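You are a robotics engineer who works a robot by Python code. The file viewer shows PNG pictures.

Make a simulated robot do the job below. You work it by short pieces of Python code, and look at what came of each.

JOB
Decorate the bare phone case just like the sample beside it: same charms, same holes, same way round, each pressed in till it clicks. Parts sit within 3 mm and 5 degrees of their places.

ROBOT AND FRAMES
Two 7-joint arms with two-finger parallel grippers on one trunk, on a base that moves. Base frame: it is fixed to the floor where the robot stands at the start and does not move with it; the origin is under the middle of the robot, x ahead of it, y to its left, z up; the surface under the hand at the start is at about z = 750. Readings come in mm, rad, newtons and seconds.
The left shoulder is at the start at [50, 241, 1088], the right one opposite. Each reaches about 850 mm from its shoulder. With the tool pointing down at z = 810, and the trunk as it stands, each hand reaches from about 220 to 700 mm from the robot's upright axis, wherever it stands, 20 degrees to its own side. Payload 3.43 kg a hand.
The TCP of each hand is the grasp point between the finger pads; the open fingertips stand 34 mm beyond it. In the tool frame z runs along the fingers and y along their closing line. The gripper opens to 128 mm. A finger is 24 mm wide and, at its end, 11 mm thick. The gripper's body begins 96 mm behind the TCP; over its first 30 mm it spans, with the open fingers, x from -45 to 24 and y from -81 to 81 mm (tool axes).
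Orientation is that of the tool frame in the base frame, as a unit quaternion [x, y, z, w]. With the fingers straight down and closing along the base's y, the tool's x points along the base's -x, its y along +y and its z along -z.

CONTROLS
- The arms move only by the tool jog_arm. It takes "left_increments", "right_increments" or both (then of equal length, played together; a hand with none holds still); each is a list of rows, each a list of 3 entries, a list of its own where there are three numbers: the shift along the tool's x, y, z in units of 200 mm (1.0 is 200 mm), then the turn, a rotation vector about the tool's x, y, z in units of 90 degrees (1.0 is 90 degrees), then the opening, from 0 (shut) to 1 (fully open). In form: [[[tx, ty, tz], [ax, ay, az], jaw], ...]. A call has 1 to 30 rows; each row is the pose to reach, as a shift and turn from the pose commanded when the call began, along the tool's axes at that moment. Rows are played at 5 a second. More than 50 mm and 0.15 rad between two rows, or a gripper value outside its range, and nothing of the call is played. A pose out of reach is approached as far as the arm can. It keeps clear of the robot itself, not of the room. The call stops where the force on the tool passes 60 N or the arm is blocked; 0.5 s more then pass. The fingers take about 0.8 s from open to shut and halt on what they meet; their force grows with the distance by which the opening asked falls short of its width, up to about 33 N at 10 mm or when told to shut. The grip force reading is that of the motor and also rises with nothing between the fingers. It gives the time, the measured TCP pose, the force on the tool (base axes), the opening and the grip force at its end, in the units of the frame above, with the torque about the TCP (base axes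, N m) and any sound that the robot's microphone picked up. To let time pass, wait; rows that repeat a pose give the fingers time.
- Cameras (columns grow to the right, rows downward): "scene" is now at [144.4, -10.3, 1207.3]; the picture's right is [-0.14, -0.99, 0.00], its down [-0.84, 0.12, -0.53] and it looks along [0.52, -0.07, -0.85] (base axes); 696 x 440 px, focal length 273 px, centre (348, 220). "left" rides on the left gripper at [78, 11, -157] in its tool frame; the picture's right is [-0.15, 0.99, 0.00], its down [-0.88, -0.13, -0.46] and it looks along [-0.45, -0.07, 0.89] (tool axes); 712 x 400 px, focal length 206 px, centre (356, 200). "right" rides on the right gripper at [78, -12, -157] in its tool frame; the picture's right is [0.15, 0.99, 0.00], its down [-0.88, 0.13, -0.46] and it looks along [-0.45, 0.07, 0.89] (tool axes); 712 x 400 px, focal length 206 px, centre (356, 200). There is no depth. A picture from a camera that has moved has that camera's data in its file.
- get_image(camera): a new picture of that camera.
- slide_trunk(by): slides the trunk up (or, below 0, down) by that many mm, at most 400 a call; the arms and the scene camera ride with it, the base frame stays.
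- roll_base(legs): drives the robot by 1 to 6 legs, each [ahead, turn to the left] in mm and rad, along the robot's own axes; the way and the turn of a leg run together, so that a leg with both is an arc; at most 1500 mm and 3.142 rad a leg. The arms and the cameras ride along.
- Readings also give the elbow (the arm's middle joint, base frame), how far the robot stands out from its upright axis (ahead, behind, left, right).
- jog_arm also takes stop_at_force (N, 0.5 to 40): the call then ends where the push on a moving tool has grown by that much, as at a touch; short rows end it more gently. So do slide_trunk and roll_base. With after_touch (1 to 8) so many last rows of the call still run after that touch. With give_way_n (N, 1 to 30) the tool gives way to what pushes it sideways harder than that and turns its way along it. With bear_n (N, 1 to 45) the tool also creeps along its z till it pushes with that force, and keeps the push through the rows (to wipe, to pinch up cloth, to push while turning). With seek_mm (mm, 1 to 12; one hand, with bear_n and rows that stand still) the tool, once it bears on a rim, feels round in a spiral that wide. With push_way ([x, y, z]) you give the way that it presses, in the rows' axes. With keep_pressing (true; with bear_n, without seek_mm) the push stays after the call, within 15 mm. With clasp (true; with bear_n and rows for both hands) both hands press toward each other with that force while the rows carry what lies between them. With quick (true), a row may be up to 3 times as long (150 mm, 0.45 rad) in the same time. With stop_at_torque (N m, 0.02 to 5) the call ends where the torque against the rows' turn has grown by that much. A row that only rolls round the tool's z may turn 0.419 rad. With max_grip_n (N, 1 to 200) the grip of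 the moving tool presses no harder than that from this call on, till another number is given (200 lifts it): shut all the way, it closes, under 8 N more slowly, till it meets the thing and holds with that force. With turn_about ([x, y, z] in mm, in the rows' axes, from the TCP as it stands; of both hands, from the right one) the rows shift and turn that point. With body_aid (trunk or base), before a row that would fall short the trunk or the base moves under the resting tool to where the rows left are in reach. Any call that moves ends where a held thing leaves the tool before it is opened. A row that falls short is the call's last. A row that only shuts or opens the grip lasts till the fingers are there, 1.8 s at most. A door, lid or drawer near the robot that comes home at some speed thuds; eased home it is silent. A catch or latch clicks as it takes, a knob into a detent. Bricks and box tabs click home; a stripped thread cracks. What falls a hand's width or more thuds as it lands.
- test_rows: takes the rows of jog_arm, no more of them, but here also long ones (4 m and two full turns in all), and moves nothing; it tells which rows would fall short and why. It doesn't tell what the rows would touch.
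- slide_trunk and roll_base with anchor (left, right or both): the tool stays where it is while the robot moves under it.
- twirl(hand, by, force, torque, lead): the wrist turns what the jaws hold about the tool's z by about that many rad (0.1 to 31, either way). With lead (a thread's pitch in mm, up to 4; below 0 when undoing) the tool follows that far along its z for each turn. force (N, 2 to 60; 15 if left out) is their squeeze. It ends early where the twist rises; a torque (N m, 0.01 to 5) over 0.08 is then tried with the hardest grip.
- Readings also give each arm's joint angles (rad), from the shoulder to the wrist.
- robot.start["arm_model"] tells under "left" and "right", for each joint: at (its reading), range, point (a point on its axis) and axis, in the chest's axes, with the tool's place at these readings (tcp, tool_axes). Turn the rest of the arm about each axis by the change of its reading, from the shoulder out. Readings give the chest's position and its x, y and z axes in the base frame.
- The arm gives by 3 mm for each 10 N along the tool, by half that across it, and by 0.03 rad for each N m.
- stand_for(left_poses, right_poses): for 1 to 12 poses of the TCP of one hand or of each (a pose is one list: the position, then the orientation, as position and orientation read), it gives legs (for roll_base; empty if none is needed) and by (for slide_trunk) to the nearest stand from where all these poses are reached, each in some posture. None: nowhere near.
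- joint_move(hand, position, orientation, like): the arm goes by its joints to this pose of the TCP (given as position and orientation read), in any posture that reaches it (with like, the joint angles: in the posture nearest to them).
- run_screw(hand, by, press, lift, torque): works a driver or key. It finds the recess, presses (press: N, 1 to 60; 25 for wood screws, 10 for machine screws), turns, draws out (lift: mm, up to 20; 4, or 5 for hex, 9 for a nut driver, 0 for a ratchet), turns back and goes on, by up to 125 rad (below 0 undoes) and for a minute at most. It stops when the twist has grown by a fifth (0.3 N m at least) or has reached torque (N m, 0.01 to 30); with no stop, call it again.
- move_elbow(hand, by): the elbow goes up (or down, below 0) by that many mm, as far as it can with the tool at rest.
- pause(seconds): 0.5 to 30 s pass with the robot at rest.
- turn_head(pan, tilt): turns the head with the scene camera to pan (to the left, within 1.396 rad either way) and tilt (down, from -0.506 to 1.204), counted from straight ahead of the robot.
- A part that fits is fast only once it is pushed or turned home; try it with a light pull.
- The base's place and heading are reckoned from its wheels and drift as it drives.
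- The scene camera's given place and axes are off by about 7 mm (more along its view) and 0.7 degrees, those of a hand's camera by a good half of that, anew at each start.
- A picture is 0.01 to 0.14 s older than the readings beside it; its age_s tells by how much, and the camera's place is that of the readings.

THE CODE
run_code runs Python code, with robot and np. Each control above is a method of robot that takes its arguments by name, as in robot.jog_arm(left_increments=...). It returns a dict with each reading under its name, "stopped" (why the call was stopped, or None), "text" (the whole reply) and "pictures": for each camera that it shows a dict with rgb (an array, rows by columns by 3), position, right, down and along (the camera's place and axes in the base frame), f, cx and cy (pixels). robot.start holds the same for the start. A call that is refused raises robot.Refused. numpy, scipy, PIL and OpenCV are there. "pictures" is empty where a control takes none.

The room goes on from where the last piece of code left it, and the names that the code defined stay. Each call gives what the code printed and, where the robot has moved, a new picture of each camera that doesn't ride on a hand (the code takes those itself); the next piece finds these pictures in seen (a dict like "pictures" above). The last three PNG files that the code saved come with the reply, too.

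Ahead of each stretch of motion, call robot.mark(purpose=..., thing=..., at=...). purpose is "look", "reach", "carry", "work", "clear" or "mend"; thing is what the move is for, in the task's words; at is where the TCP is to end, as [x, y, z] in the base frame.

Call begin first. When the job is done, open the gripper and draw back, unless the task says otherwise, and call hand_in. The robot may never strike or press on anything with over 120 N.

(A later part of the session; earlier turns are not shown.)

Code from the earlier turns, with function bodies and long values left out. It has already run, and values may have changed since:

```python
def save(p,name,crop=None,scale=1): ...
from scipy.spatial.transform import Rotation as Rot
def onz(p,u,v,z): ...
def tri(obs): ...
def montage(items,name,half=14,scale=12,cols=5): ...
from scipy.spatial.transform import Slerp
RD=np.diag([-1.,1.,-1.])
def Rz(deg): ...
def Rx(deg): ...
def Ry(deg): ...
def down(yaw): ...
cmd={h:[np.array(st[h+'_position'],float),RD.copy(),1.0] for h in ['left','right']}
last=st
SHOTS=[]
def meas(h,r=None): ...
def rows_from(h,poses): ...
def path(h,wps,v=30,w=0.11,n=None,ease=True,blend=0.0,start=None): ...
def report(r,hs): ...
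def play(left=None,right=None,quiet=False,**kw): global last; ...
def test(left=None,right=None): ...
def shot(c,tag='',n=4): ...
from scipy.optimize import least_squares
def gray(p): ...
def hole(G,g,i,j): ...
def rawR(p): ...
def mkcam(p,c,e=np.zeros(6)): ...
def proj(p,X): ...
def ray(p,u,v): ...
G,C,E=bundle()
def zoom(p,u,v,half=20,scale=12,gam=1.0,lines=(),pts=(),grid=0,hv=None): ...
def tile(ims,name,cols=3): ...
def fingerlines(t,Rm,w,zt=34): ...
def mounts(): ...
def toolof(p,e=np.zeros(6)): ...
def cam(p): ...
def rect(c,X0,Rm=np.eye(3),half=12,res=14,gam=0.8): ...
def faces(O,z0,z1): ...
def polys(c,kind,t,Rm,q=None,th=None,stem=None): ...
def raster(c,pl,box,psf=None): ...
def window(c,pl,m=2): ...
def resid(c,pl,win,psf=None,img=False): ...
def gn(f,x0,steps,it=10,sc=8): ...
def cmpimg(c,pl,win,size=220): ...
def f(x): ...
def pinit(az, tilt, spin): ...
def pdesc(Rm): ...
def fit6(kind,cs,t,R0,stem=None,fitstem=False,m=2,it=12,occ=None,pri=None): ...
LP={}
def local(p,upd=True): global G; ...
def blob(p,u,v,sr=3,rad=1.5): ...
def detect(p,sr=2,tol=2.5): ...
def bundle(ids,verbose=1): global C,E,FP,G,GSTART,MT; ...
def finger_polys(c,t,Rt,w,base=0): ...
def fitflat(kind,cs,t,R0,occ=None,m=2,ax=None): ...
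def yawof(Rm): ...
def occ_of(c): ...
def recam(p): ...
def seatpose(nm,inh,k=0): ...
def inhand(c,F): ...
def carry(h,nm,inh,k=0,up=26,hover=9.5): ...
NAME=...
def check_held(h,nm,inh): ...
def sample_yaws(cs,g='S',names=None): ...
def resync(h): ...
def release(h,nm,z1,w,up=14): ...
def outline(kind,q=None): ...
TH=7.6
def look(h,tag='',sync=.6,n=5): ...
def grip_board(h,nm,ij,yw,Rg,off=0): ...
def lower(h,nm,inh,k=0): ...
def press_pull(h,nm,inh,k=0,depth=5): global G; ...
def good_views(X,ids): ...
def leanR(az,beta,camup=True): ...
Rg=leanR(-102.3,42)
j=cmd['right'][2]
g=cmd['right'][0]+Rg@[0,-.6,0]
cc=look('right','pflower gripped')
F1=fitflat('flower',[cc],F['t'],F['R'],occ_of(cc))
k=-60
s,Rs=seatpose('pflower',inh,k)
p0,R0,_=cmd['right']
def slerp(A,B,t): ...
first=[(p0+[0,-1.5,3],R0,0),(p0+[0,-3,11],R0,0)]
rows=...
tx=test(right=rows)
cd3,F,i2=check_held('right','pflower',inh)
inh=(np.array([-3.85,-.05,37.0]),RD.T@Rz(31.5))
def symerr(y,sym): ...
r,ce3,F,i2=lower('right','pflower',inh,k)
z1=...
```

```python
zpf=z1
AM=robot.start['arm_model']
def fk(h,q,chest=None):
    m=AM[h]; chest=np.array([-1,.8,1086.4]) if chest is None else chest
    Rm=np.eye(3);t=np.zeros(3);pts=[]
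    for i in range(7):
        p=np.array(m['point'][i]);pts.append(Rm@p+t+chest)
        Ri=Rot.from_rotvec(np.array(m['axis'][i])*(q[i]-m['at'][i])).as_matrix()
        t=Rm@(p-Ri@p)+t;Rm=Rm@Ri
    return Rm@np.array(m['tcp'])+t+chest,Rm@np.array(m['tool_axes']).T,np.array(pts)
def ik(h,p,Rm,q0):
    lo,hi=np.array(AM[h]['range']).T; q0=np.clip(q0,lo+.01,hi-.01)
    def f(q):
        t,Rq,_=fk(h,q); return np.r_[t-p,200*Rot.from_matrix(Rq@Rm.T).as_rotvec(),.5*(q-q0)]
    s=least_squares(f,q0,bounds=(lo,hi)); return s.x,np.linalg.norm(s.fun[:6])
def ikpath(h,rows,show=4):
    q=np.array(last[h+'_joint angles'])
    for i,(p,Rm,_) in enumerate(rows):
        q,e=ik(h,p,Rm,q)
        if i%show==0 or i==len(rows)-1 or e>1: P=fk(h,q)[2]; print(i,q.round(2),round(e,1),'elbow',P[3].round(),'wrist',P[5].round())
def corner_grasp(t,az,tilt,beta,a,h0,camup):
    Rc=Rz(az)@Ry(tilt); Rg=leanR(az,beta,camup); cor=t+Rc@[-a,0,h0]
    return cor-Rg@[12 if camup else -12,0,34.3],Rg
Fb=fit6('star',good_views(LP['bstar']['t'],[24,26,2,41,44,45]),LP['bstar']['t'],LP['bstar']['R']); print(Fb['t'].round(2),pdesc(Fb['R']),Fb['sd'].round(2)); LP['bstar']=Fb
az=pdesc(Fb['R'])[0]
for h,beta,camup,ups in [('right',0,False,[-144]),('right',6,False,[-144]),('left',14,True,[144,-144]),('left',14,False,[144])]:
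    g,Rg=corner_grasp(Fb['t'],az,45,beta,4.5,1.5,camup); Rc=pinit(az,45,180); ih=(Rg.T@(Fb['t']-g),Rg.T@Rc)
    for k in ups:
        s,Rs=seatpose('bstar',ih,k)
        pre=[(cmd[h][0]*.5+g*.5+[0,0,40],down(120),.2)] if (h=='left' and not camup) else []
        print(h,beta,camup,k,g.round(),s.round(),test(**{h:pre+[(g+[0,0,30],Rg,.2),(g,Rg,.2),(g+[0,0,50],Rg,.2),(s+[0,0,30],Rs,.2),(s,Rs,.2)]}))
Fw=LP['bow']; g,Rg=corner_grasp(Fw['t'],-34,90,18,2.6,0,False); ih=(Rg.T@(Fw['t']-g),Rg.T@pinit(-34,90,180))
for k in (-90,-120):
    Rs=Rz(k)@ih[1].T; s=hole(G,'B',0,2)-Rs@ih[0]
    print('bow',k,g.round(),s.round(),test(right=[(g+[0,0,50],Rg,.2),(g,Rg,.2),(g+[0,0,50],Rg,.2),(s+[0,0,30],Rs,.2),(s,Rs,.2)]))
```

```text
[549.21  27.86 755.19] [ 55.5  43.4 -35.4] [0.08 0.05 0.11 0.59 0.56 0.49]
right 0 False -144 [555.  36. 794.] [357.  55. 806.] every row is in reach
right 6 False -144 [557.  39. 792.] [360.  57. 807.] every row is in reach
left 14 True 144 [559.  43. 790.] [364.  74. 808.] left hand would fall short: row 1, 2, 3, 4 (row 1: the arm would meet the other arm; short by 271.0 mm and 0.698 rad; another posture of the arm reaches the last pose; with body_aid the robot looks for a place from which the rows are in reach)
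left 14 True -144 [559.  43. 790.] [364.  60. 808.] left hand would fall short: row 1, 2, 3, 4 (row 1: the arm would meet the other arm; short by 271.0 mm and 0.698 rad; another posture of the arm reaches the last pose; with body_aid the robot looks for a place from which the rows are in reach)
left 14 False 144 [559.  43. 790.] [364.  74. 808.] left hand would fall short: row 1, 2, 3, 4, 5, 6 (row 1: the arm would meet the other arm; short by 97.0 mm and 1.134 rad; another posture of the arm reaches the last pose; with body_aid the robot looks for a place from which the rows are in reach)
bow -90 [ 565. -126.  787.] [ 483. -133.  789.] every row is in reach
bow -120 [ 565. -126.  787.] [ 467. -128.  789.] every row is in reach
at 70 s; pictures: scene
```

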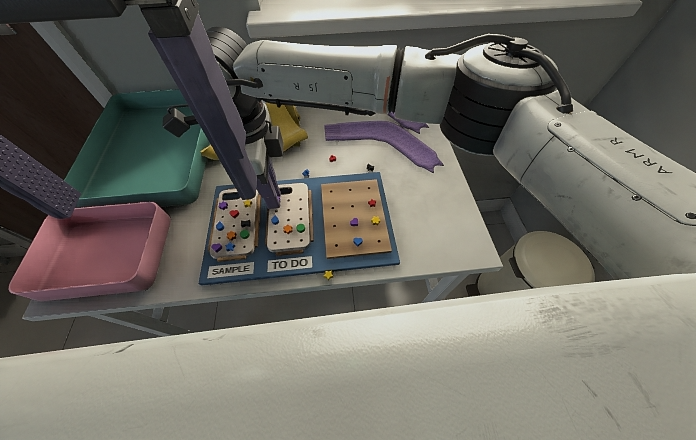

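```python
release('right','pflower',zpf,23)
g,Rg=corner_grasp(Fb['t'],55.5,44,6,4.0,1.4,False); j=23/128
robot.mark(purpose='reach',thing=NAME['bstar'],at=g.tolist())
p0,R0,_=cmd['right']
rows=path('right',[(p0*.35+g*.65+[0,0,30],slerp(R0,Rg,.65),j),(g+Rg@[0,0,-20],Rg,j)],v=25,blend=1.2)
tx=test(right=rows);print(len(rows),tx);assert 'every row' in tx
play(right=rows); print(last['right_joint angles'],last['chest position'])
ca=look('right','over bstar'); cs_=look('scene','over bstar')
sample_yaws([ca],'T',['oflower','drop','pflower'])
F=fit6('star',[ca]+good_views(Fb['t'],[24,26,44,45]),Fb['t'],Fb['R']); print(F['t'].round(2),pdesc(F['R']),F['e'],F['sd'].round(2))
tile([zoom(ca,356,160,half=178,hv=100,scale=4,gam=.8)],'a.png');tile([cmpimg(*a) for a in F['pl']],'b.png')
```

```text
right t 71.6 pos [467.6  94.9 824.6] err [-0.6  2.1  1.8] rot [-0.08 -0.08  0.  ] F [0.0, -0.1, 0.0] T [0.0, -0.01, 0.0] w 23.0 g 0.0 stop None
  extra {"right joints allow a turn about the tool's z of": [3.316, -2.618]}
8 every row is in reach
right t 73.7 pos [559.3  41.3 813. ] err [1.2 0.5 1.3] rot [0.21 0.21 0.39] F [0.5, 0.7, 0.2] T [0.02, -0.02, 0.01] w 23.0 g 0.0 stop None
  extra {"right joints allow a turn about the tool's z of": [0.0, -2.793]}
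[1.492, -0.321, -1.562, 0.408, -1.649, 1.618, -0.244] [-0.9, 1.3, 1088.3]
shot 48 right n 10 9 10 med 0.13 e [ 0.57 -0.91  0.12 -0.02 -0.14  0.11] case [420.61  66.16  -0.96]
  tool [559.11  40.91 814.02] vs cmd [1.01 0.11 2.3 ] [0.23 0.13 0.5 ] vs read [-0.19 -0.39  1.02]
shot 49 scene n 25 11 25 med 0.05 e [-0.01  0.02  0.02 -0.01  0.02  0.  ] case [420.4   66.95  -1.05]
T oflower rel yaw 0.13 +- 0.86 xy [-0.53 -1.06] e 5.9
T drop rel yaw -0.78 +- 0.58 xy [-1.09 -0.77] e 5.1
T pflower rel yaw -0.62 +- 0.68 xy [-0.47 -0.49] e 7.4
[549.23  27.87 755.19] [ 55.4  43.4 -35.2] 10.820083590212263 [0.07 0.05 0.11 0.6  0.56 0.5 ]
at 74 s; pictures: scene, a.png, b.png
```

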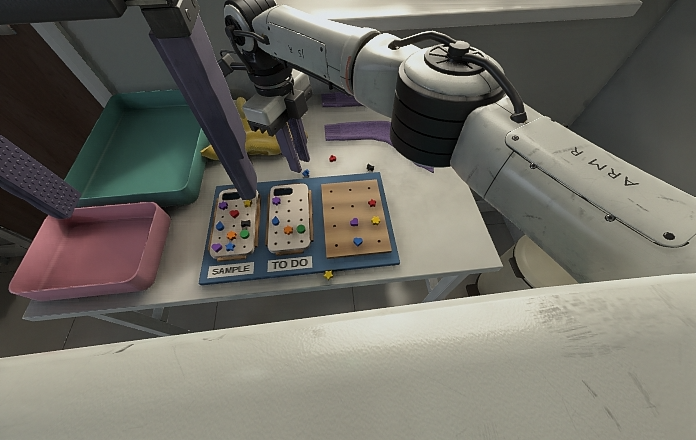

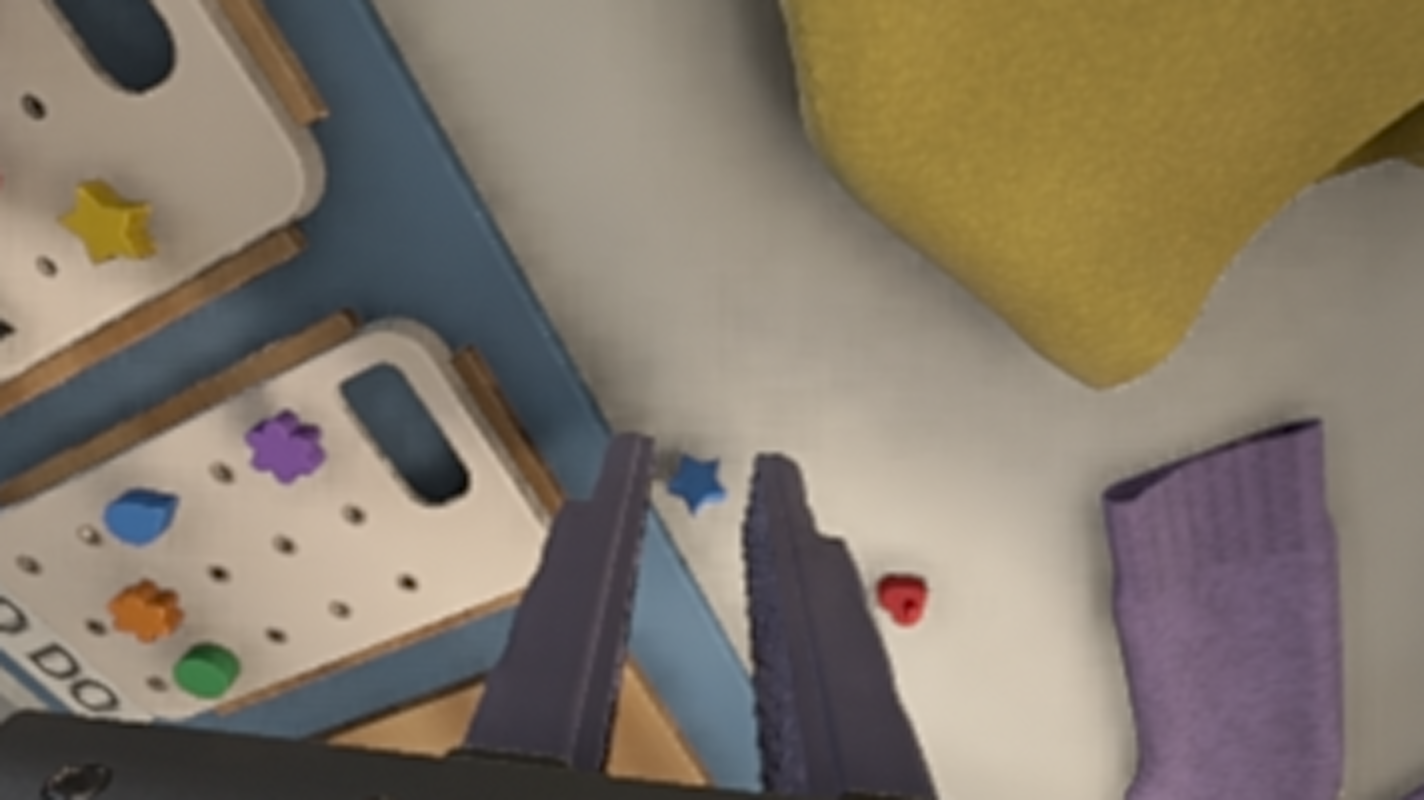

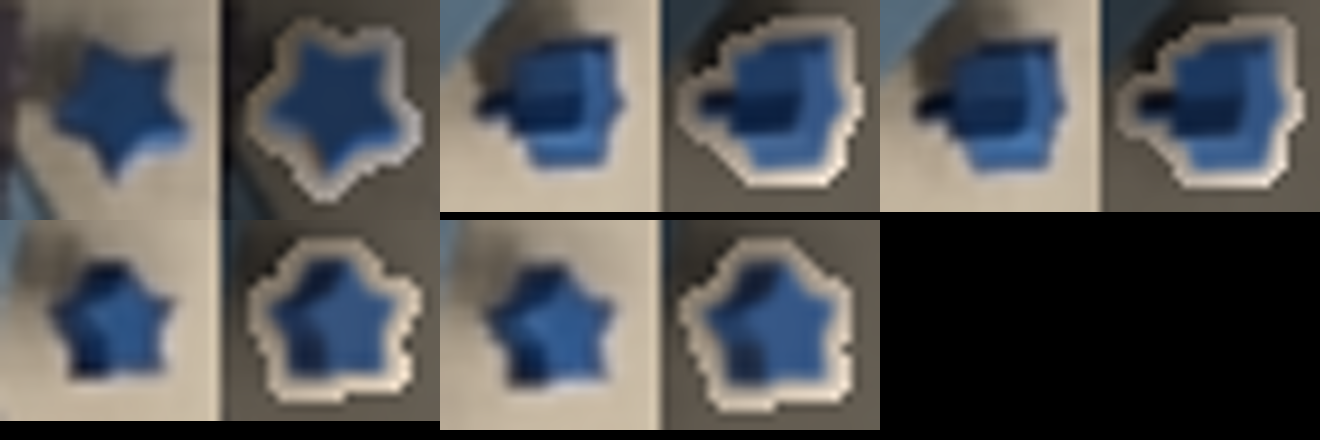

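```python
old=ca['tool'][0].copy(); local(SHOTS[48],upd=False); ca=recam(ca); print(ca['tool'][0]-old); cmd['right'][0]+=.6*(ca['tool'][0]-old)
F=fit6('star',[ca]+good_views(Fb['t'],[24,26,44,45]),Fb['t'],Fb['R']); print(F['t'].round(2),pdesc(F['R']),F['e'],F['sd'].round(2)); Fb=F
F1=fitflat('star',[ca],F['t'],F['R'],occ_of(ca)); print(F1['x'].round(2))
g,Rg=corner_grasp(F1['t'],55.6,44,6,4.2,1.5,False); j=20/128
robot.mark(purpose='reach',thing=NAME['bstar'],at=g.tolist())
rows=path('right',[(g,Rg,j)],v=6); rows=[(p,Rm,23/128) for p,Rm,_ in rows]
r=play(right=rows,stop_at_force=4)
cb=look('right','at bstar'); t,Rt=cb['tool']
F1=fitflat('star',[cb],F['t'],F['R'],occ_of(cb)); print(F1['x'].round(2),inhand(cb,F1)[0].round(2))
Rc=Rz(55.6)@Ry(44); cor=t+Rt@[-12,0,34.3]; print('corner',cor.round(2),'in charm',(Rc.T@(cor-F1['t'])).round(2))
tile([zoom(cb,355,190,half=30,scale=10,gam=.6),cmpimg(*F1['pl'][0])],'a.png')
```

```text
shot 48 right n 11 10 11 med 0.08 e [ 0.14 -0.71 -1.16 -0.06 -0.01 -0.02] case [420.4   66.95  -1.05]
[-0.93480851  0.19588652 -1.11972696]
[549.21  27.86 755.19] [ 55.5  43.4 -35.4] 10.510502621767165 [0.07 0.04 0.1  0.56 0.55 0.46]
[-0.03  0.2   0.86]
right t 75.7 pos [553.8  40.2 794.6] err [-3.   1.   2.6] rot [0.17 0.06 0.29] F [-0.5, 0.1, 0.6] T [-0.01, 0.03, 0.0] w 23.0 g 0.0 stop stopped in row 6 (right hand): the force on the tool changed by as much as was asked; the commanded pose now lies on the row's line, as far along as the tool got
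  extra {"right joints allow a turn about the tool's z of": [3.142, -2.793], 'stopped in row 6 (right hand)': "the force on the tool changed by as much as was asked; the commanded pose now lies on the row's line, as far along as the tool got"}
shot 50 right n 9 8 9 med 0.11 e [ 0.55 -0.78  0.27 -0.03  0.   -0.01] case [420.4   66.95  -1.05]
  tool [555.    40.18 794.04] vs cmd [-1.76  1.    2.06] [0.19 0.12 0.32] vs read [ 1.2  -0.02 -0.56]
[ 0.16  0.33 -0.43] [-9.12  2.07 40.21]
corner [546.23  27.43 761.16] in charm [-5.93  2.04  2.88]
at 76 s; pictures: scene, a.png
```

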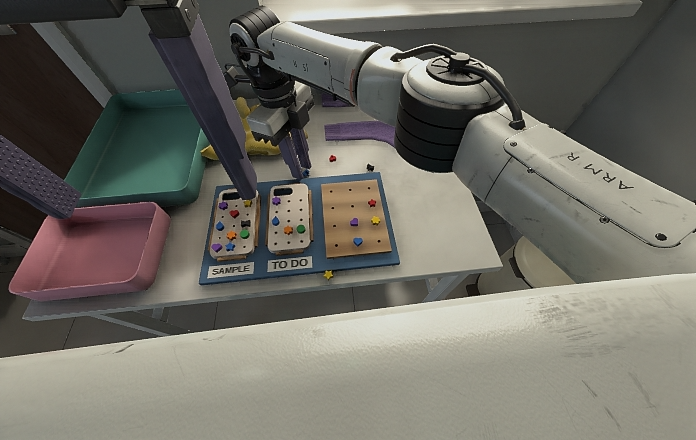

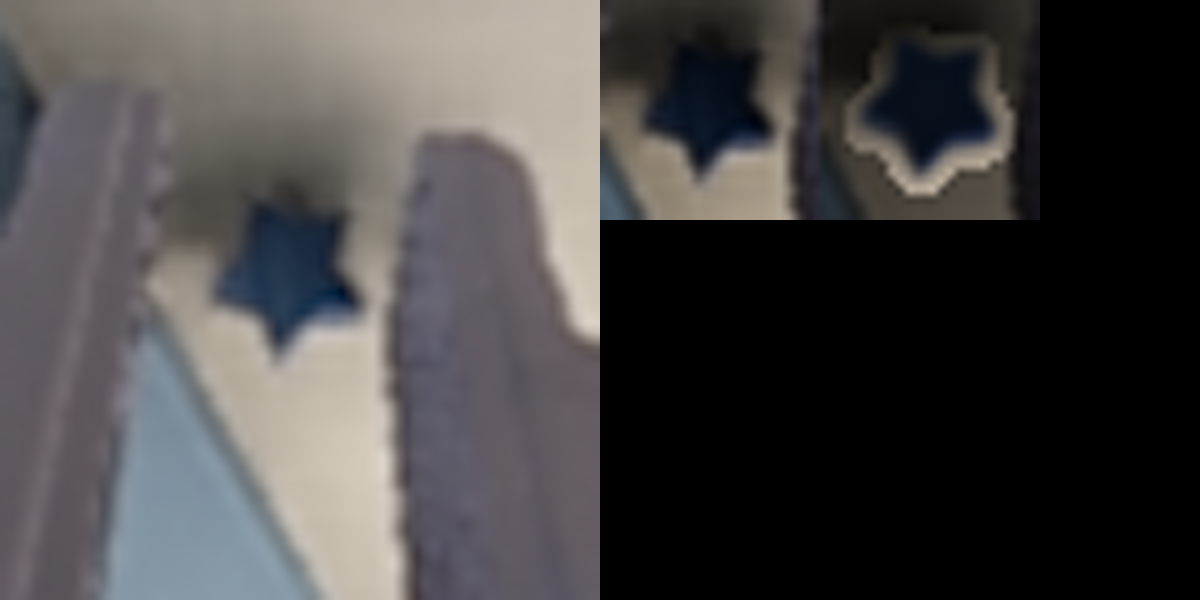

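```python
cmd['right'][0]=cmd['right'][0]*.4+cb['tool'][0]*.6
g,_=corner_grasp(F1['t'],55.6,44,6,4.2,1.5,False); print(g-cmd['right'][0])
r=play(right=[(g+[0,0,1.8],Rg,23/128),(g+[0,0,1.2],Rg,19.5/128),(g+[0,0,.6],Rg,19.5/128),(g,Rg,19.5/128)],stop_at_force=4)
cb=look('right','at bstar2'); t,Rt=cb['tool']
F1=fitflat('star',[cb],F['t'],F['R'],occ_of(cb)); print(F1['x'].round(2),inhand(cb,F1)[0].round(2))
cor=t+Rt@[-12,0,34.3]; print('corner',cor.round(2),'in charm',(Rc.T@(cor-F1['t'])).round(2))
tile([zoom(cb,355,190,half=30,scale=10,gam=.6),cmpimg(*F1['pl'][0])],'a.png')
```

```text
[ 1.56407656 -0.69890251 -2.21250783]
right t 76.8 pos [557.5  39.3 793.5] err [ 0.7 -0.   1.7] rot [0.27 0.11 0.29] F [-0.1, -0.4, 1.6] T [0.03, 0.01, -0.06] w 19.3 g 0.0 stop None
  extra {"right joints allow a turn about the tool's z of": [0.0, -2.793]}
shot 51 right n 9 9 9 med 0.07 e [-0.15 -0.32 -0.09 -0.03 -0.03 -0.05] case [420.4   66.95  -1.04]
  tool [557.14  39.71 793.6 ] vs cmd [0.29 0.39 1.77] [0.25 0.14 0.32] vs read [-0.36  0.41  0.1 ]
[ 0.23  0.25 -1.73] [-9.99  0.18 39.86]
corner [548.36  27.   760.71] in charm [-5.02  0.14  3.14]
at 77 s; pictures: scene, a.png
```

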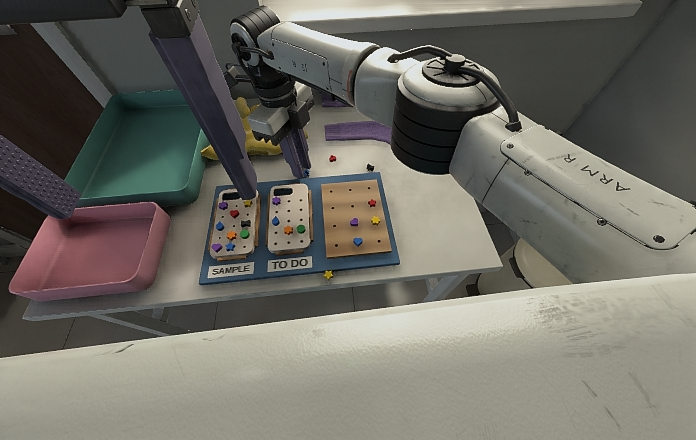

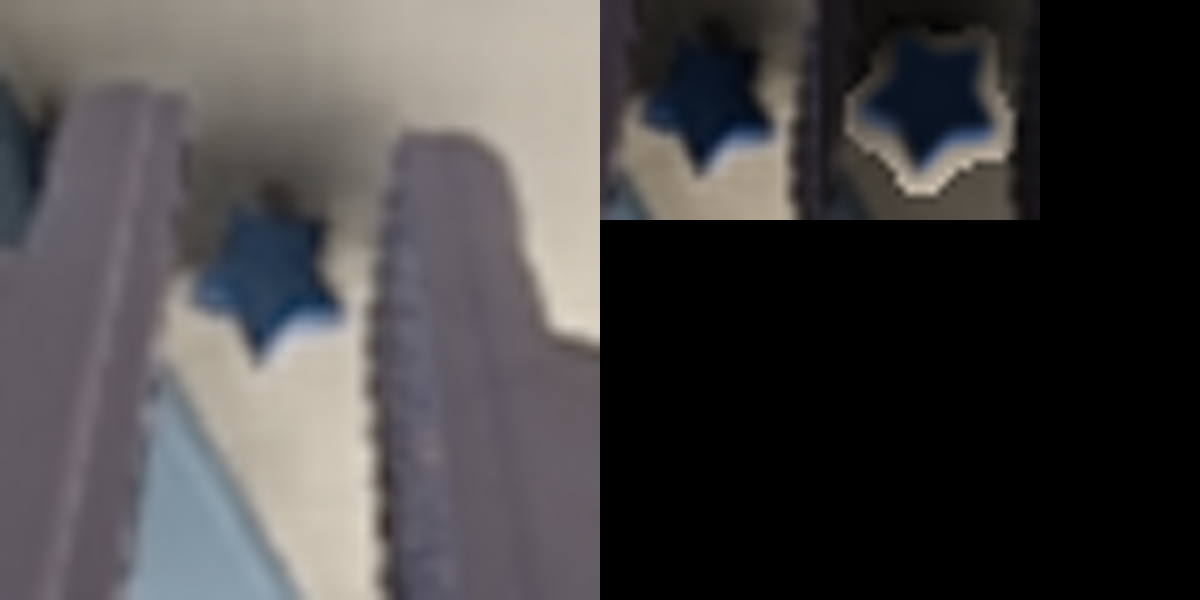

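```python
g=cmd['right'][0]+Rg@[1.0,.2,0]
r=play(right=[(g,Rg,19.5/128),(g,Rg,13/128),(g,Rg,0)])
cc=look('right','bstar gripped'); t,Rt=cc['tool']
F1=fitflat('star',[cc],F['t'],F['R'],occ_of(cc)); print(F1['x'].round(2),inhand(cc,F1)[0].round(2))
cor=t+Rt@[-12,0,34.3]; print('corner',cor.round(2),'in charm',(Rc.T@(cor-F1['t'])).round(2))
tile([zoom(cc,355,190,half=30,scale=10,gam=.6),cmpimg(*F1['pl'][0])],'a.png')
```

```text
right t 78.0 pos [557.   39.4 793.4] err [-0.7 -0.9  0.6] rot [0.38 0.18 0.54] F [-0.4, 2.1, 2.5] T [0.08, 0.11, -0.03] w 16.0 g 32.4 stop None
  extra {'left_mean force': [-0.1, -0.33, -0.15], 'right_mean force': [-0.43, 0.91, 2.6], "right joints allow a turn about the tool's z of": [0.0, -2.793]}
shot 52 right n 11 9 11 med 0.12 e [ 0.18 -1.14  1.   -0.08 -0.1   0.02] case [420.4   66.96  -1.04]
  tool [556.57  40.15 793.5 ] vs cmd [-1.18 -0.11  0.71] [0.33 0.17 0.51] vs read [-0.43  0.75  0.1 ]
[-0.36  1.17 -1.55] [-10.04  -0.2   39.79]
corner [547.82  27.46 760.59] in charm [-4.94 -0.24  3.1 ]
at 78 s; pictures: scene, a.png
```

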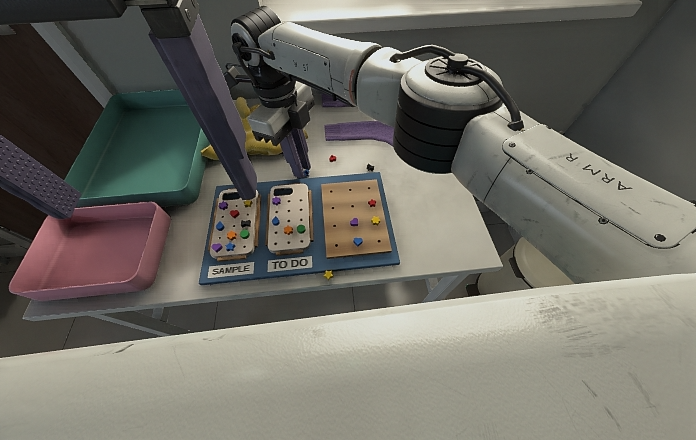

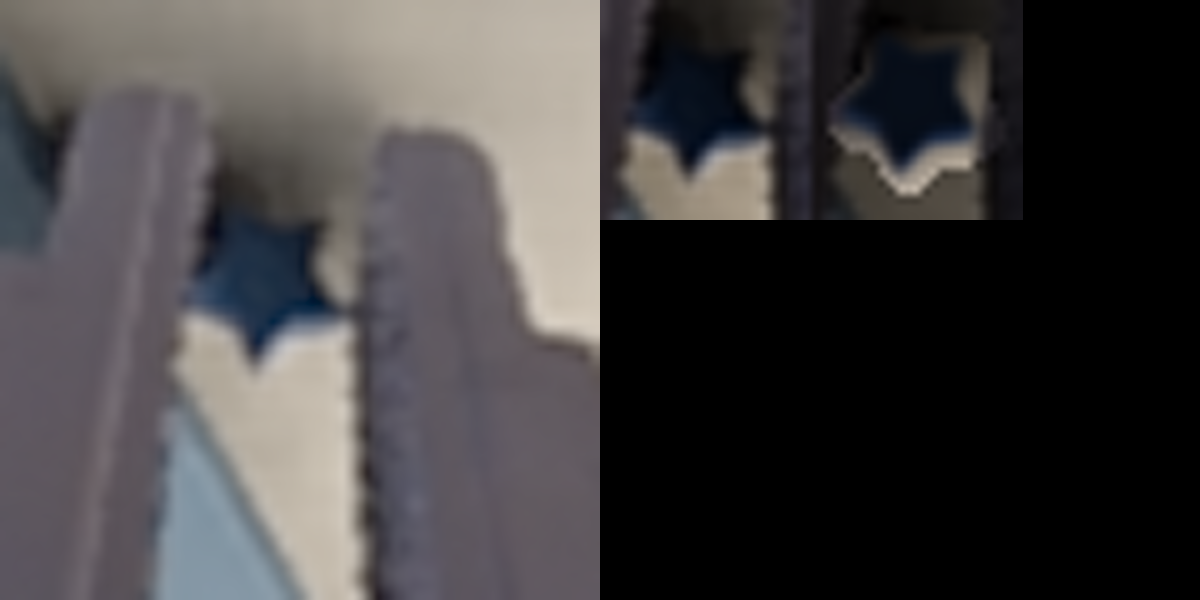

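```python
def ppath(h,piv,wps,start=None,**kw):
    """like path, but the waypoints are those of a point piv that rides on the tool"""
    p0,R0,j0=start or cmd[h]
    return [(p-Rm@piv,Rm,j) for p,Rm,j in path(h,wps,start=(p0+R0@piv,R0,j0),**kw)]
inh=inhand(cc,F1); inh=(inh[0],inh[1]@Rz(216+.8)); k=-144
s,Rs=seatpose('bstar',inh,k); p0,R0,_=cmd['right']; H=hole(G,'T',4,1); c0_=p0+R0@inh[0]
first=[(p0+[0,0,4],R0,0),(p0+[0,0,13],R0,0)]
rows=first+ppath('right',inh[0],[(c0_+[-8,0,50],slerp(R0,Rs,.08),0),(H+[0,0,32],Rs,0),(H+[0,0,14.5],Rs,0)],v=28,blend=.6,start=first[-1])+[(s+[0,0,9.5],Rs,0)]
tx=test(right=rows);print(len(rows),tx);assert 'every row' in tx
ikpath('right',rows)
robot.mark(purpose='carry',thing=NAME['bstar'],at=(s+[0,0,9.5]).tolist())
play(right=rows);print(last['right_joint angles'],last['right_elbow'])
cs_=look('scene','bstar over hole'); cl_=look('left','bstar over hole',sync=0)
cd4,F,i2=check_held('right','bstar',inh)
tile([zoom(cd4,356,180,half=60,scale=5,gam=.8),rect(cd4,F['t']+[0,0,7.6],Rz(G[3]),res=20,gam=.6),cmpimg(*F['pl'][0]),zoom(cs_,*proj(cs_,H),half=30,scale=10),zoom(cl_,*proj(cl_,H),half=30,scale=10)],'a.png',3)
```

```text
16 every row is in reach
0 [ 1.47 -0.31 -1.58  0.42 -1.66  1.59 -0.23] 0.0 elbow [ 336. -125. 1057.] wrist [ 571.   61. 1032.]
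4 [ 1.53 -0.11 -1.53  0.84 -1.64  1.61  0.01] 0.0 elbow [ 354. -185. 1075.] wrist [ 545.   47. 1077.]
8 [ 1.46  0.24 -1.51  1.74 -1.9   1.41  0.72] 0.0 elbow [ 353. -295. 1055.] wrist [ 396.    2. 1069.]
12 [ 1.31  0.3  -1.61  2.25 -2.46  1.48  1.33] 0.0 elbow [ 341. -312. 1009.] wrist [ 249.  -26. 1025.]
15 [ 1.28  0.29 -1.65  2.24 -2.53  1.47  1.35] 0.0 elbow [ 338. -311.  998.] wrist [ 243.  -25. 1006.]
right t 81.7 pos [360.1  57.  816.8] err [-0.2 -1.2 -1.8] rot [0.16 0.1  0.36] F [0.2, 0.2, -0.4] T [0.0, 0.02, 0.0] w 16.0 g 32.7 stop None
  extra {"right joints allow a turn about the tool's z of": [2.269, -3.316]}
[1.318, 0.295, -1.691, 2.248, -2.522, 1.429, 1.381] [339.7, -311.4, 1012.6]
shot 53 scene n 12 3 12 med 0.07 e [-0.04 -0.06 -0.   -0.    0.    0.01] case [420.4   66.96  -1.04]
shot 54 left n 15 8 15 med 0.06 e [ 0.25 -0.16  0.17 -0.02 -0.03 -0.04] case [420.43  67.12  -0.99]
  tool [ 280.05  118.83 1081.82] vs cmd [ 0.35 -0.27  0.22] [-0.08 -0.04 -0.15] vs read [-1.15 -0.07 -0.58]
shot 55 right n 20 8 20 med 0.05 e [-0.1  -0.62 -1.61  0.04  0.04 -0.03] case [420.47  67.09  -0.93]
  tool [359.68  56.7  816.88] vs cmd [-0.64 -1.52 -1.68] [0.14 0.1  0.41] vs read [-0.42 -0.3   0.08]
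in hand [-10.94  -0.01  39.1 ] was [-10.04  -0.2   39.79] yaw -141.24 dyaw 3.39 case -0.93 off hole [-1.65 -2.19  7.82] e 8.4 [0.09 0.09 0.75]
at 82 s; pictures: scene, a.png
```

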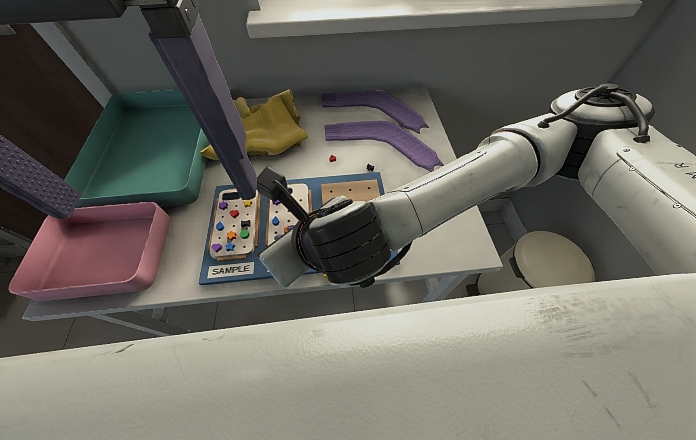

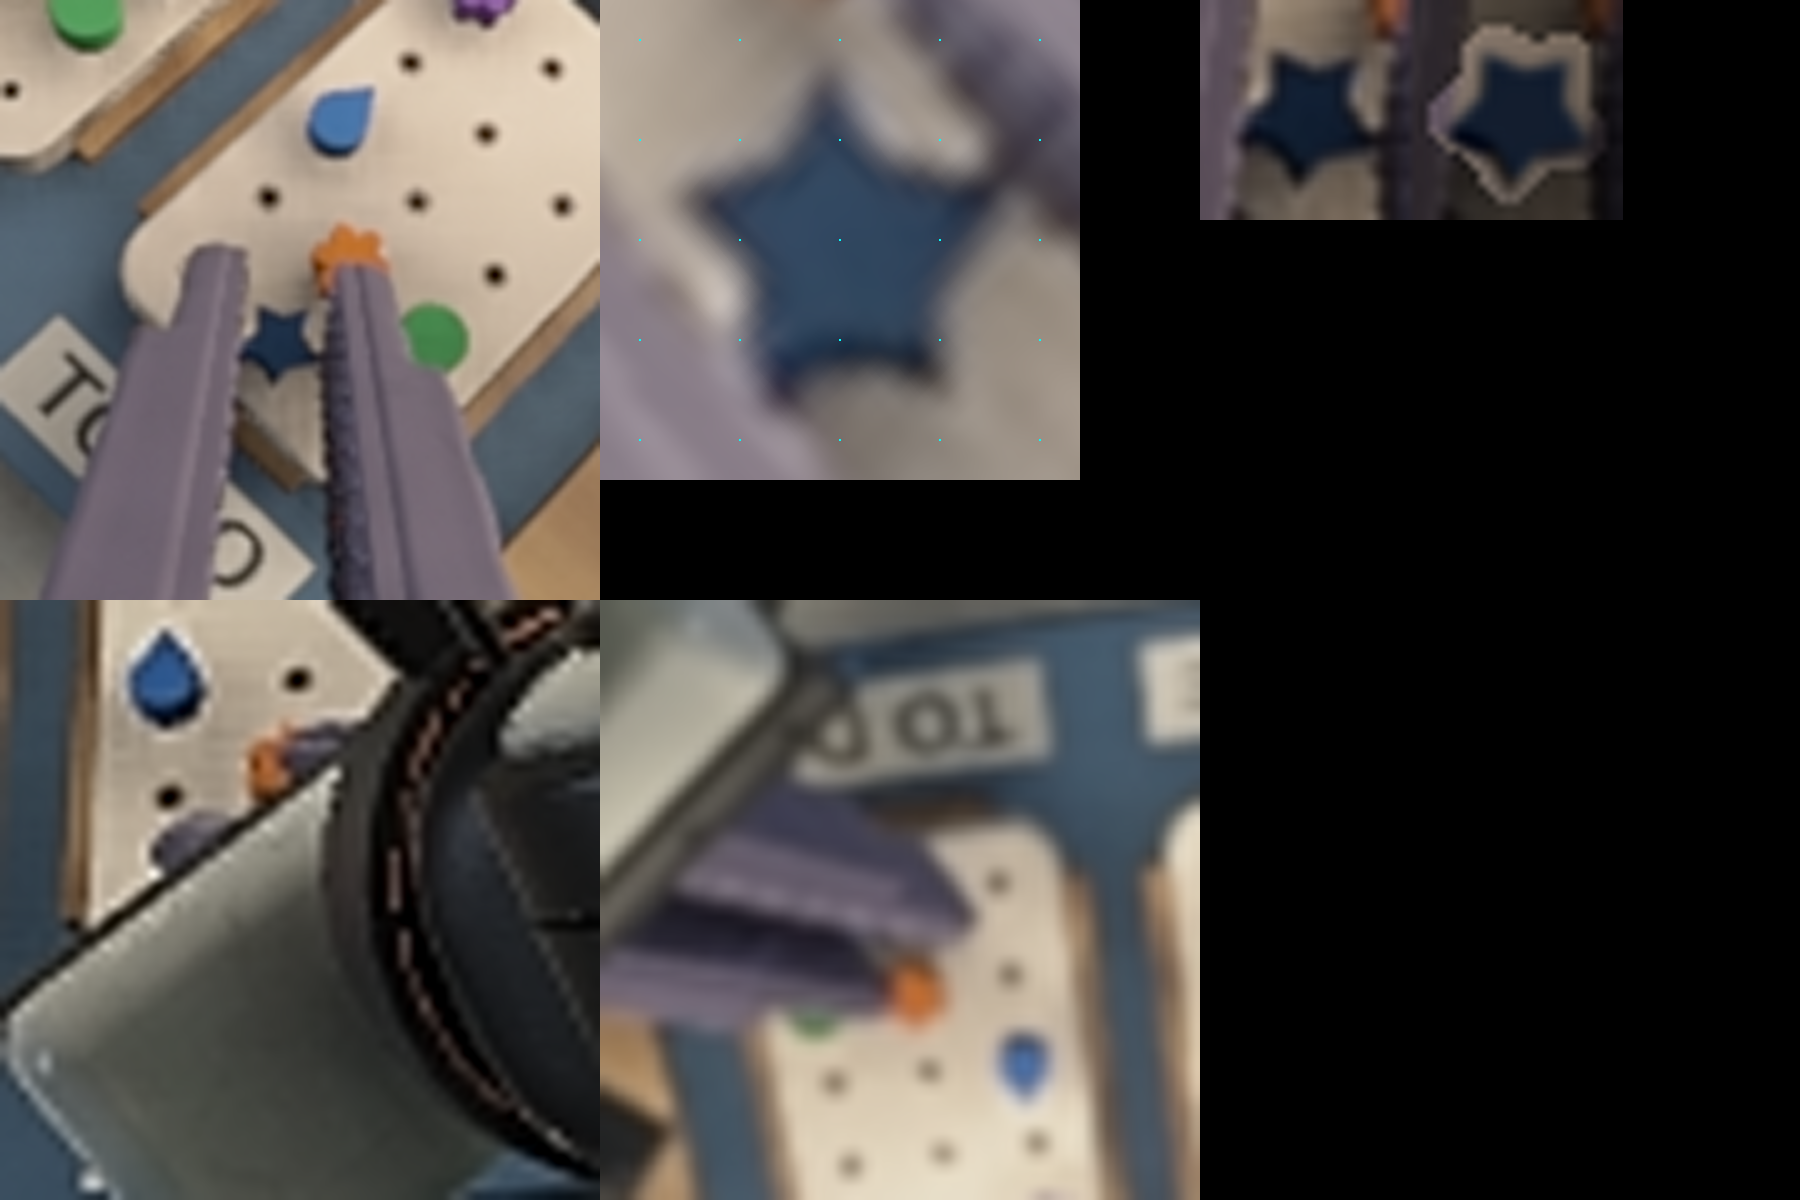

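```python
cd4=look('right','bstar over hole b',sync=0,n=12); t,Rt=cd4['tool']
def depthprior(c,t0,sg=.3):
    d=(t0+0-c['position']);d/=np.linalg.norm(d)
    return lambda tt,RR: np.array([(tt-t0)@d/sg*8]*3)
for m in (1,2,3):
    F=fitflat('star',[cd4],t+Rt@i2[0],Rt@i2[1],occ_of(cd4),m=m)
    F6=fit6('star',[cd4],F['t'],F['R'],occ=occ_of(cd4),m=m,pri=depthprior(cd4,F['t']))
    print(m,F['x'].round(2),'| 6dof',F6['x'].round(2),F6['sd'].round(2),pdesc(F6['R']),round(F['e'],2),round(F6['e'],2))
tile([zoom(c,351,188,half=15,scale=16,gam=.5,lines=[proj(c,c['tool'][0]+(i2[0]+np.c_[outline('star'),np.full(10,TH)][list(range(10))+[0]]@i2[1].T)@c['tool'][1].T)] if ov else []) for ov in (0,1) for c in (cb,cc,cd4)],'a.png')
```

```text
shot 56 right n 20 8 20 med 0.05 e [-0.1  -0.62 -1.61  0.04  0.04 -0.03] case [420.47  67.09  -0.93]
  tool [359.68  56.7  816.88] vs cmd [-0.26 -0.61 -0.67] [0.14 0.1  0.41] vs read [-0.42 -0.3   0.08]
1 [0. 0. 0.] | 6dof [0. 0. 0. 0. 0. 0.] [0.13 0.13 0.42 1.73 2.5  0.74] [-54.3   0.2 -86.9] 7.52 7.5
2 [-0.    0.01  0.21] | 6dof [-0.06 -0.07 -0.09 -0.76  1.89  0.53] [0.14 0.14 0.46 1.67 2.21 0.76] [  17.8    2.1 -158.3] 8.47 8.37
3 [0.01 0.01 0.13] | 6dof [0. 0. 0. 0. 0. 0.] [0.17 0.14 0.5  1.88 2.53 0.8 ] [-54.3   0.2 -86.8] 8.67 8.66
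at 82 s; pictures: a.png
```

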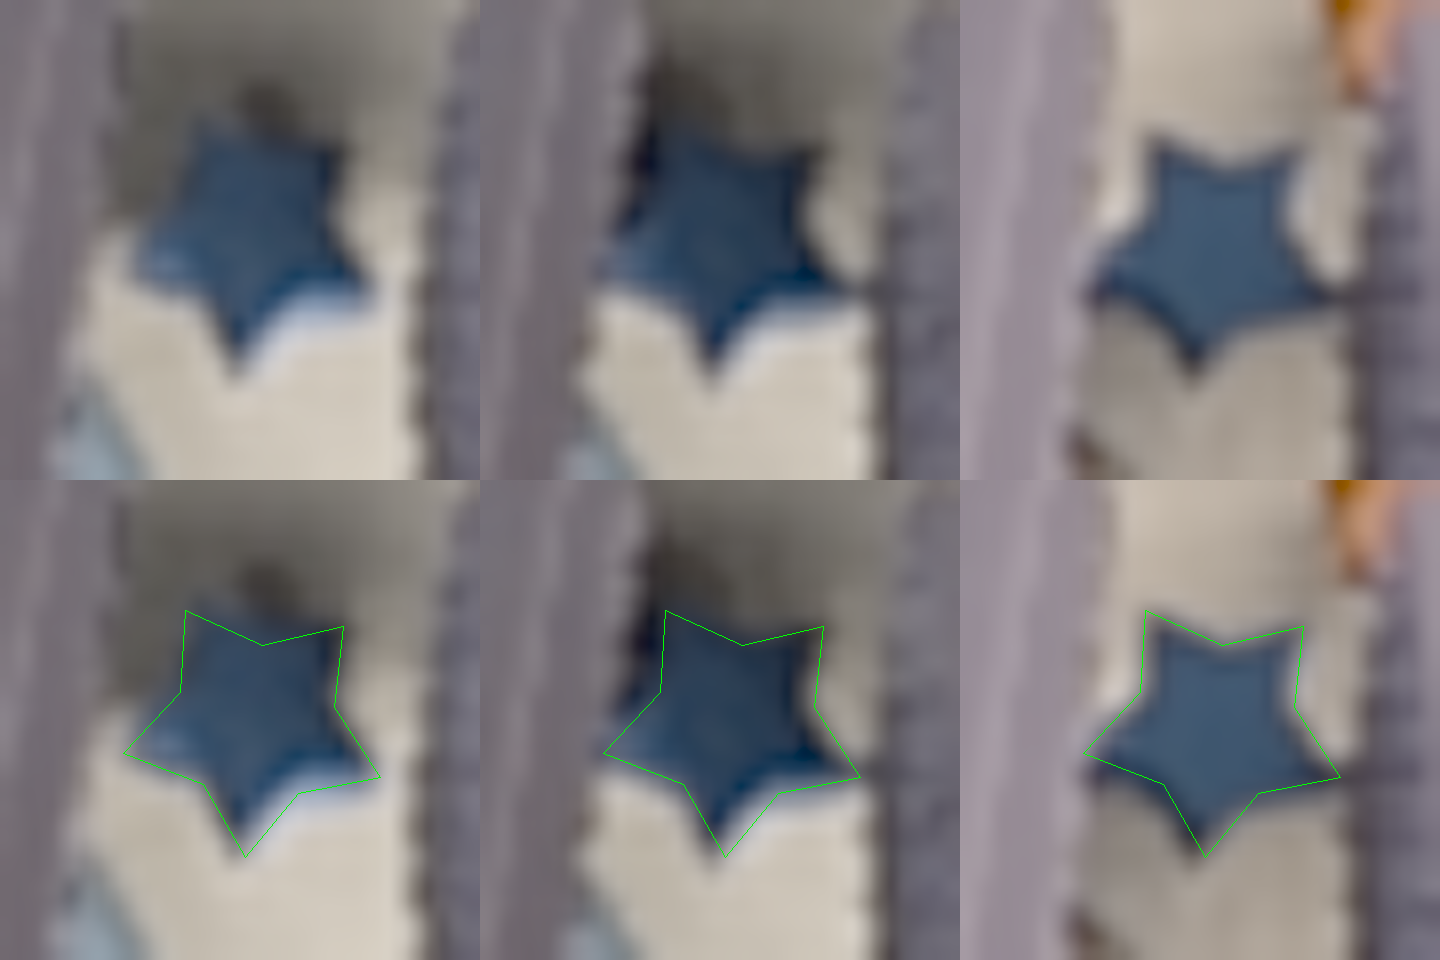

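```python
inh=(i2[0]*.85+inh[0]*.15,i2[1]@Rz(-.3))
s,Rs=seatpose('bstar',inh,k)
robot.mark(purpose='work',thing=NAME['bstar'],at=s.tolist())
r=play(right=[(s+[0,0,dz],Rs,0) for dz in (8,7.3,6.3,5,3.3,1.7)],stop_at_force=5)
ce4,F,i2=check_held('right','bstar',inh); print(symerr(yawof(F['R']),72))
tile([zoom(ce4,356,180,half=60,scale=5,gam=.8),rect(ce4,F['t']+[0,0,7.6],Rz(G[3]),res=20,gam=.6)],'a.png',3)
```

```text
right t 83.1 pos [361.3  58.8 811.7] err [ 0.7 -0.8  0.9] rot [ 0.17 -0.36  0.37] F [0.2, 0.0, 0.6] T [0.01, -0.03, -0.03] w 16.0 g 32.5 stop None
  extra {"right joints allow a turn about the tool's z of": [2.094, -3.142]}
shot 57 right n 20 8 20 med 0.06 e [-0.98 -1.94  0.02 -0.01  0.01 -0.04] case [420.45  66.98  -0.89]
  tool [360.79  59.13 810.92] vs cmd [ 0.15 -0.47  0.16] [ 0.15 -0.26  0.41] vs read [-0.51  0.33 -0.78]
in hand [-10.88   0.09  39.14] was [-10.8   -0.04  39.2 ] yaw -144.3 dyaw 0.22 case -0.89 off hole [ 0.27 -0.31  1.94] e 6.5 [0.09 0.09 0.66]
0.5911506246247029
at 83 s; pictures: scene, a.png
```

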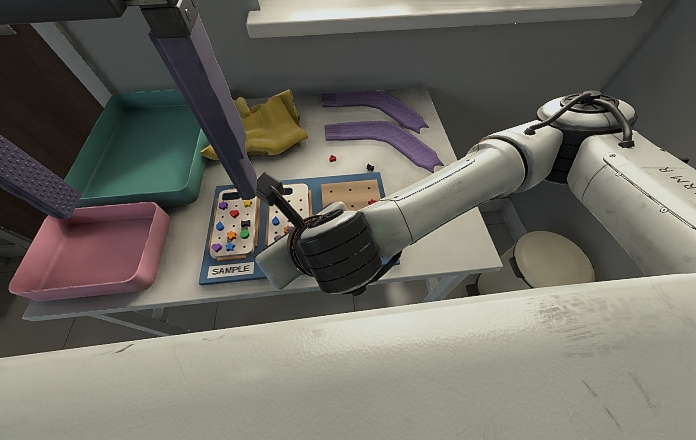

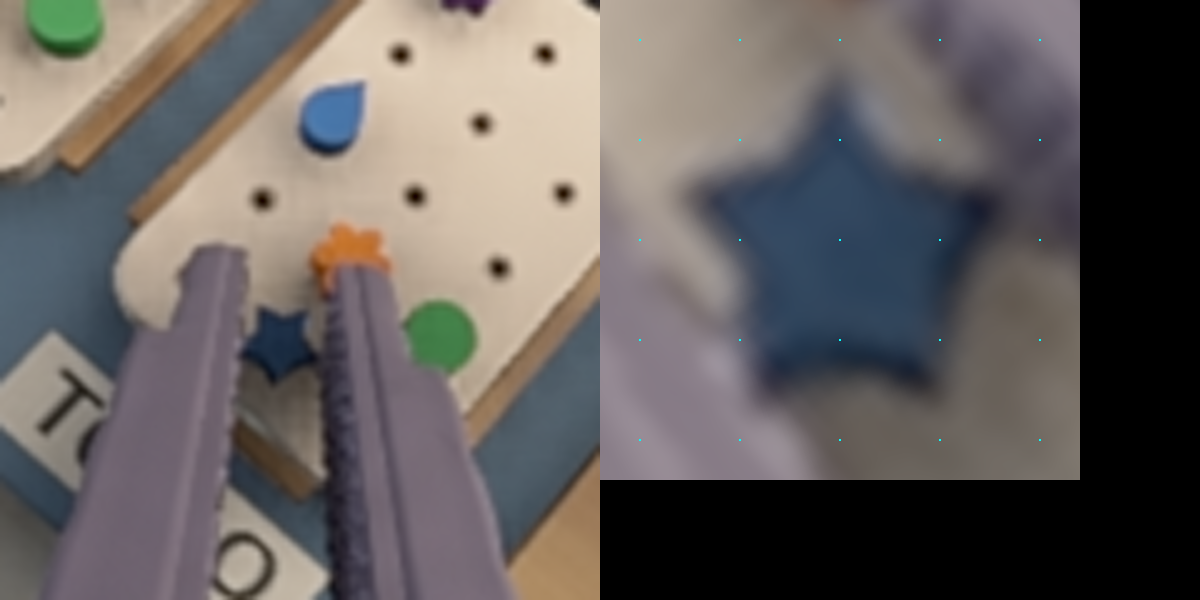

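```python
ok,z1,c1_=press_pull('right','bstar',inh,k,depth=4.5); print(ok)
t,Rt=c1_['tool'];F=fitflat('star',[c1_],t+Rt@inh[0],Rt@inh[1],occ_of(c1_));print(F['t']-hole(G,'T',4,1),symerr(yawof(F['R']),72))
tile([zoom(c1_,356,180,half=60,scale=5,gam=.8),rect(c1_,hole(G,'T',4,1)+[0,0,7.6],Rz(G[3]),res=20,gam=.6)],'a.png',3)
```

```text
right t 84.0 pos [360.9  59.9 808.1] err [0.2 0.6 3.5] rot [ 0.34 -0.3   0.55] F [-2.7, -0.2, 8.2] T [0.1, -0.05, 0.02] w 16.0 g 32.5 stop None
  extra {"right joints allow a turn about the tool's z of": [2.094, -3.142], 'heard': 'snap'}
shot 58 right n 20 8 20 med 0.05 e [ 0.03 -1.02  0.11 -0.07 -0.02 -0.04] case [420.49  66.73  -0.73]
  tool [360.63  58.85 808.94] vs cmd [-0.1  -0.47  4.38] [ 0.34 -0.24  0.6 ] vs read [-0.27 -1.05  0.84]
HEARD snap z-seat -0.12
right t 84.9 pos [360.3  59.1 811.9] err [-0.4 -0.2  0.4] rot [ 0.03 -0.02  0.48] F [0.3, -0.5, -0.7] T [0.04, -0.01, 0.0] w 16.0 g 32.1 stop None
  extra {"right joints allow a turn about the tool's z of": [2.094, -3.142]}
shot 59 right n 21 8 20 med 0.06 e [-1.09 -0.49  0.21 -0.06 -0.03  0.01] case [421.21  66.73  -0.74]
  tool [360.87  58.99 811.02] vs cmd [ 0.13 -0.33 -0.52] [0.01 0.01 0.48] vs read [ 0.57 -0.11 -0.88]
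pull: case px [0.39 0.35 0.42 0.23 0.24 0.21 0.14 0.07] others px [0.62 0.81 0.76 0.78 0.86 0.7  1.39 1.75 2.11 1.12 1.64 1.21] rose 2.08
True
[-0.00028107 -0.03948893 -0.01713306] -0.1552019871470236
at 85 s; pictures: scene, a.png
```

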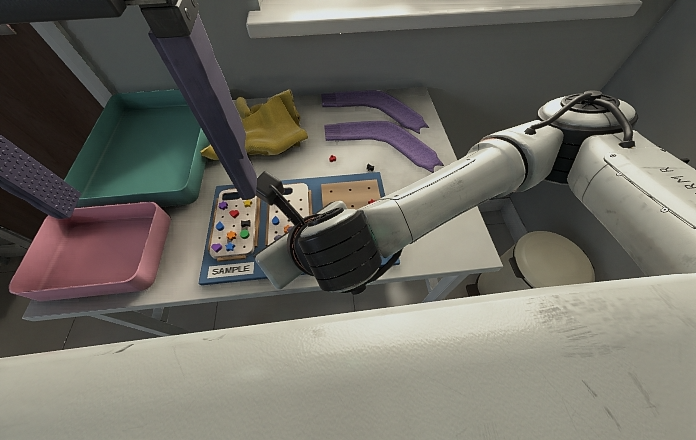

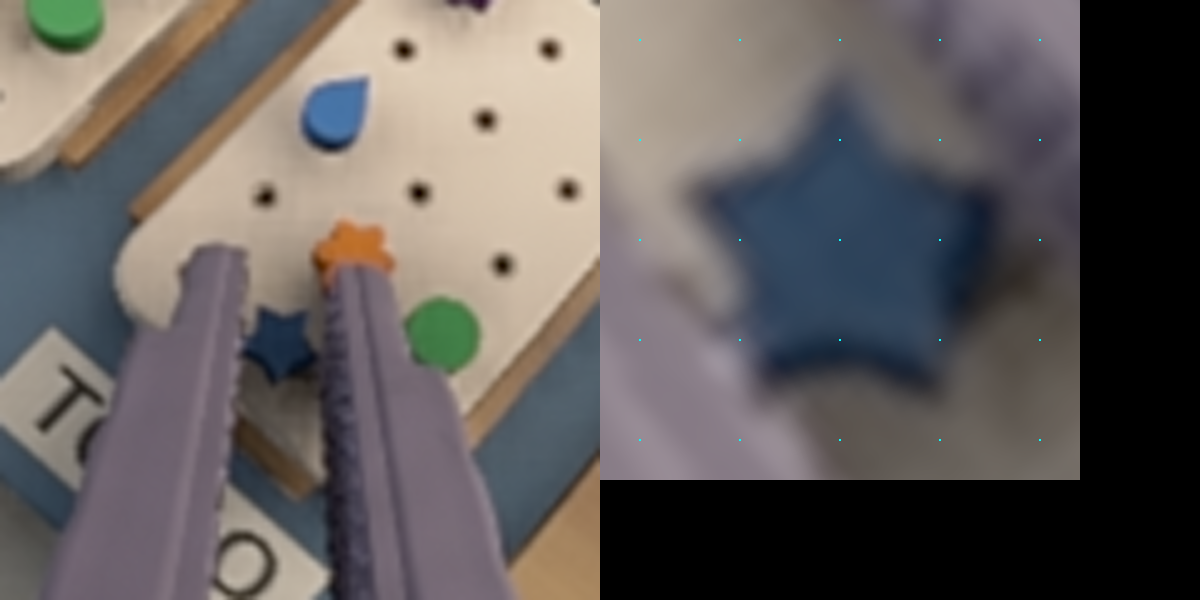

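```python
release('right','bstar',z1,23)
Rg=down(39.1-90); g=hole(G,'B',2,1)+[-.1,.1,38.1]+Rg@[0,.3,0]; j=23/128
robot.mark(purpose='reach',thing=NAME['pheart'],at=g.tolist())
p0,R0,_=cmd['right']
rows=path('right',[(p0*.3+g*.7+[0,0,24],slerp(R0,Rg,.7),j),(g+[0,0,13],Rg,j)],w=.13,blend=2)
tx=test(right=rows);print(len(rows),tx);assert 'every row' in tx
play(right=rows)
cs_=look('scene','over pheart'); ca=look('right','over pheart')
F=fitflat('heart',[ca],hole(G,'B',2,1)+[0,0,1],Rz(39),occ_of(ca)); print(F['x'].round(2),F['e'])
sample_yaws([cs_],'T',['oflower','drop','pflower','bstar'])
tile([zoom(ca,356,160,half=178,hv=100,scale=4,gam=.8)],'a.png')
```

```text
right t 86.7 pos [361.2  58.6 823. ] err [ 0.5 -0.7  0.1] rot [ 0.03 -0.02  0.48] F [-0.5, 0.5, -0.8] T [-0.01, 0.0, 0.01] w 23.2 g 0.2 stop None
  extra {"right joints allow a turn about the tool's z of": [2.094, -3.316]}
19 every row is in reach
right t 90.7 pos [401.1 -60.8 817.3] err [ 1.1 -1.4 -0.8] rot [0.2  0.16 0.33] F [0.2, -0.3, 0.3] T [0.01, -0.02, 0.01] w 23.2 g 0.0 stop None
  extra {"right joints allow a turn about the tool's z of": [3.84, -2.094]}
shot 60 scene n 21 10 21 med 0.08 e [-0.1  -0.06  0.21 -0.01  0.01  0.03] case [420.86  66.41  -0.87]
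shot 61 right n 17 10 17 med 0.08 e [ 1.27  0.23 -0.21 -0.04 -0.02  0.05] case [420.9   66.32  -0.94]
  tool [400.96 -59.7  817.35] vs cmd [ 0.95 -0.25 -0.79] [0.12 0.14 0.35] vs read [-0.14  1.1   0.05]
[-0.17  0.24 -0.65] 3.8349908950010736
T oflower rel yaw 1.06 +- 0.86 xy [0.48 0.25] e 8.3
T drop rel yaw -1.59 +- 1.92 xy [0.14 0.22] e 8.8
T pflower rel yaw 0.91 +- 1.7 xy [0.63 0.37] e 13.8
at 91 s; pictures: scene, a.png
```

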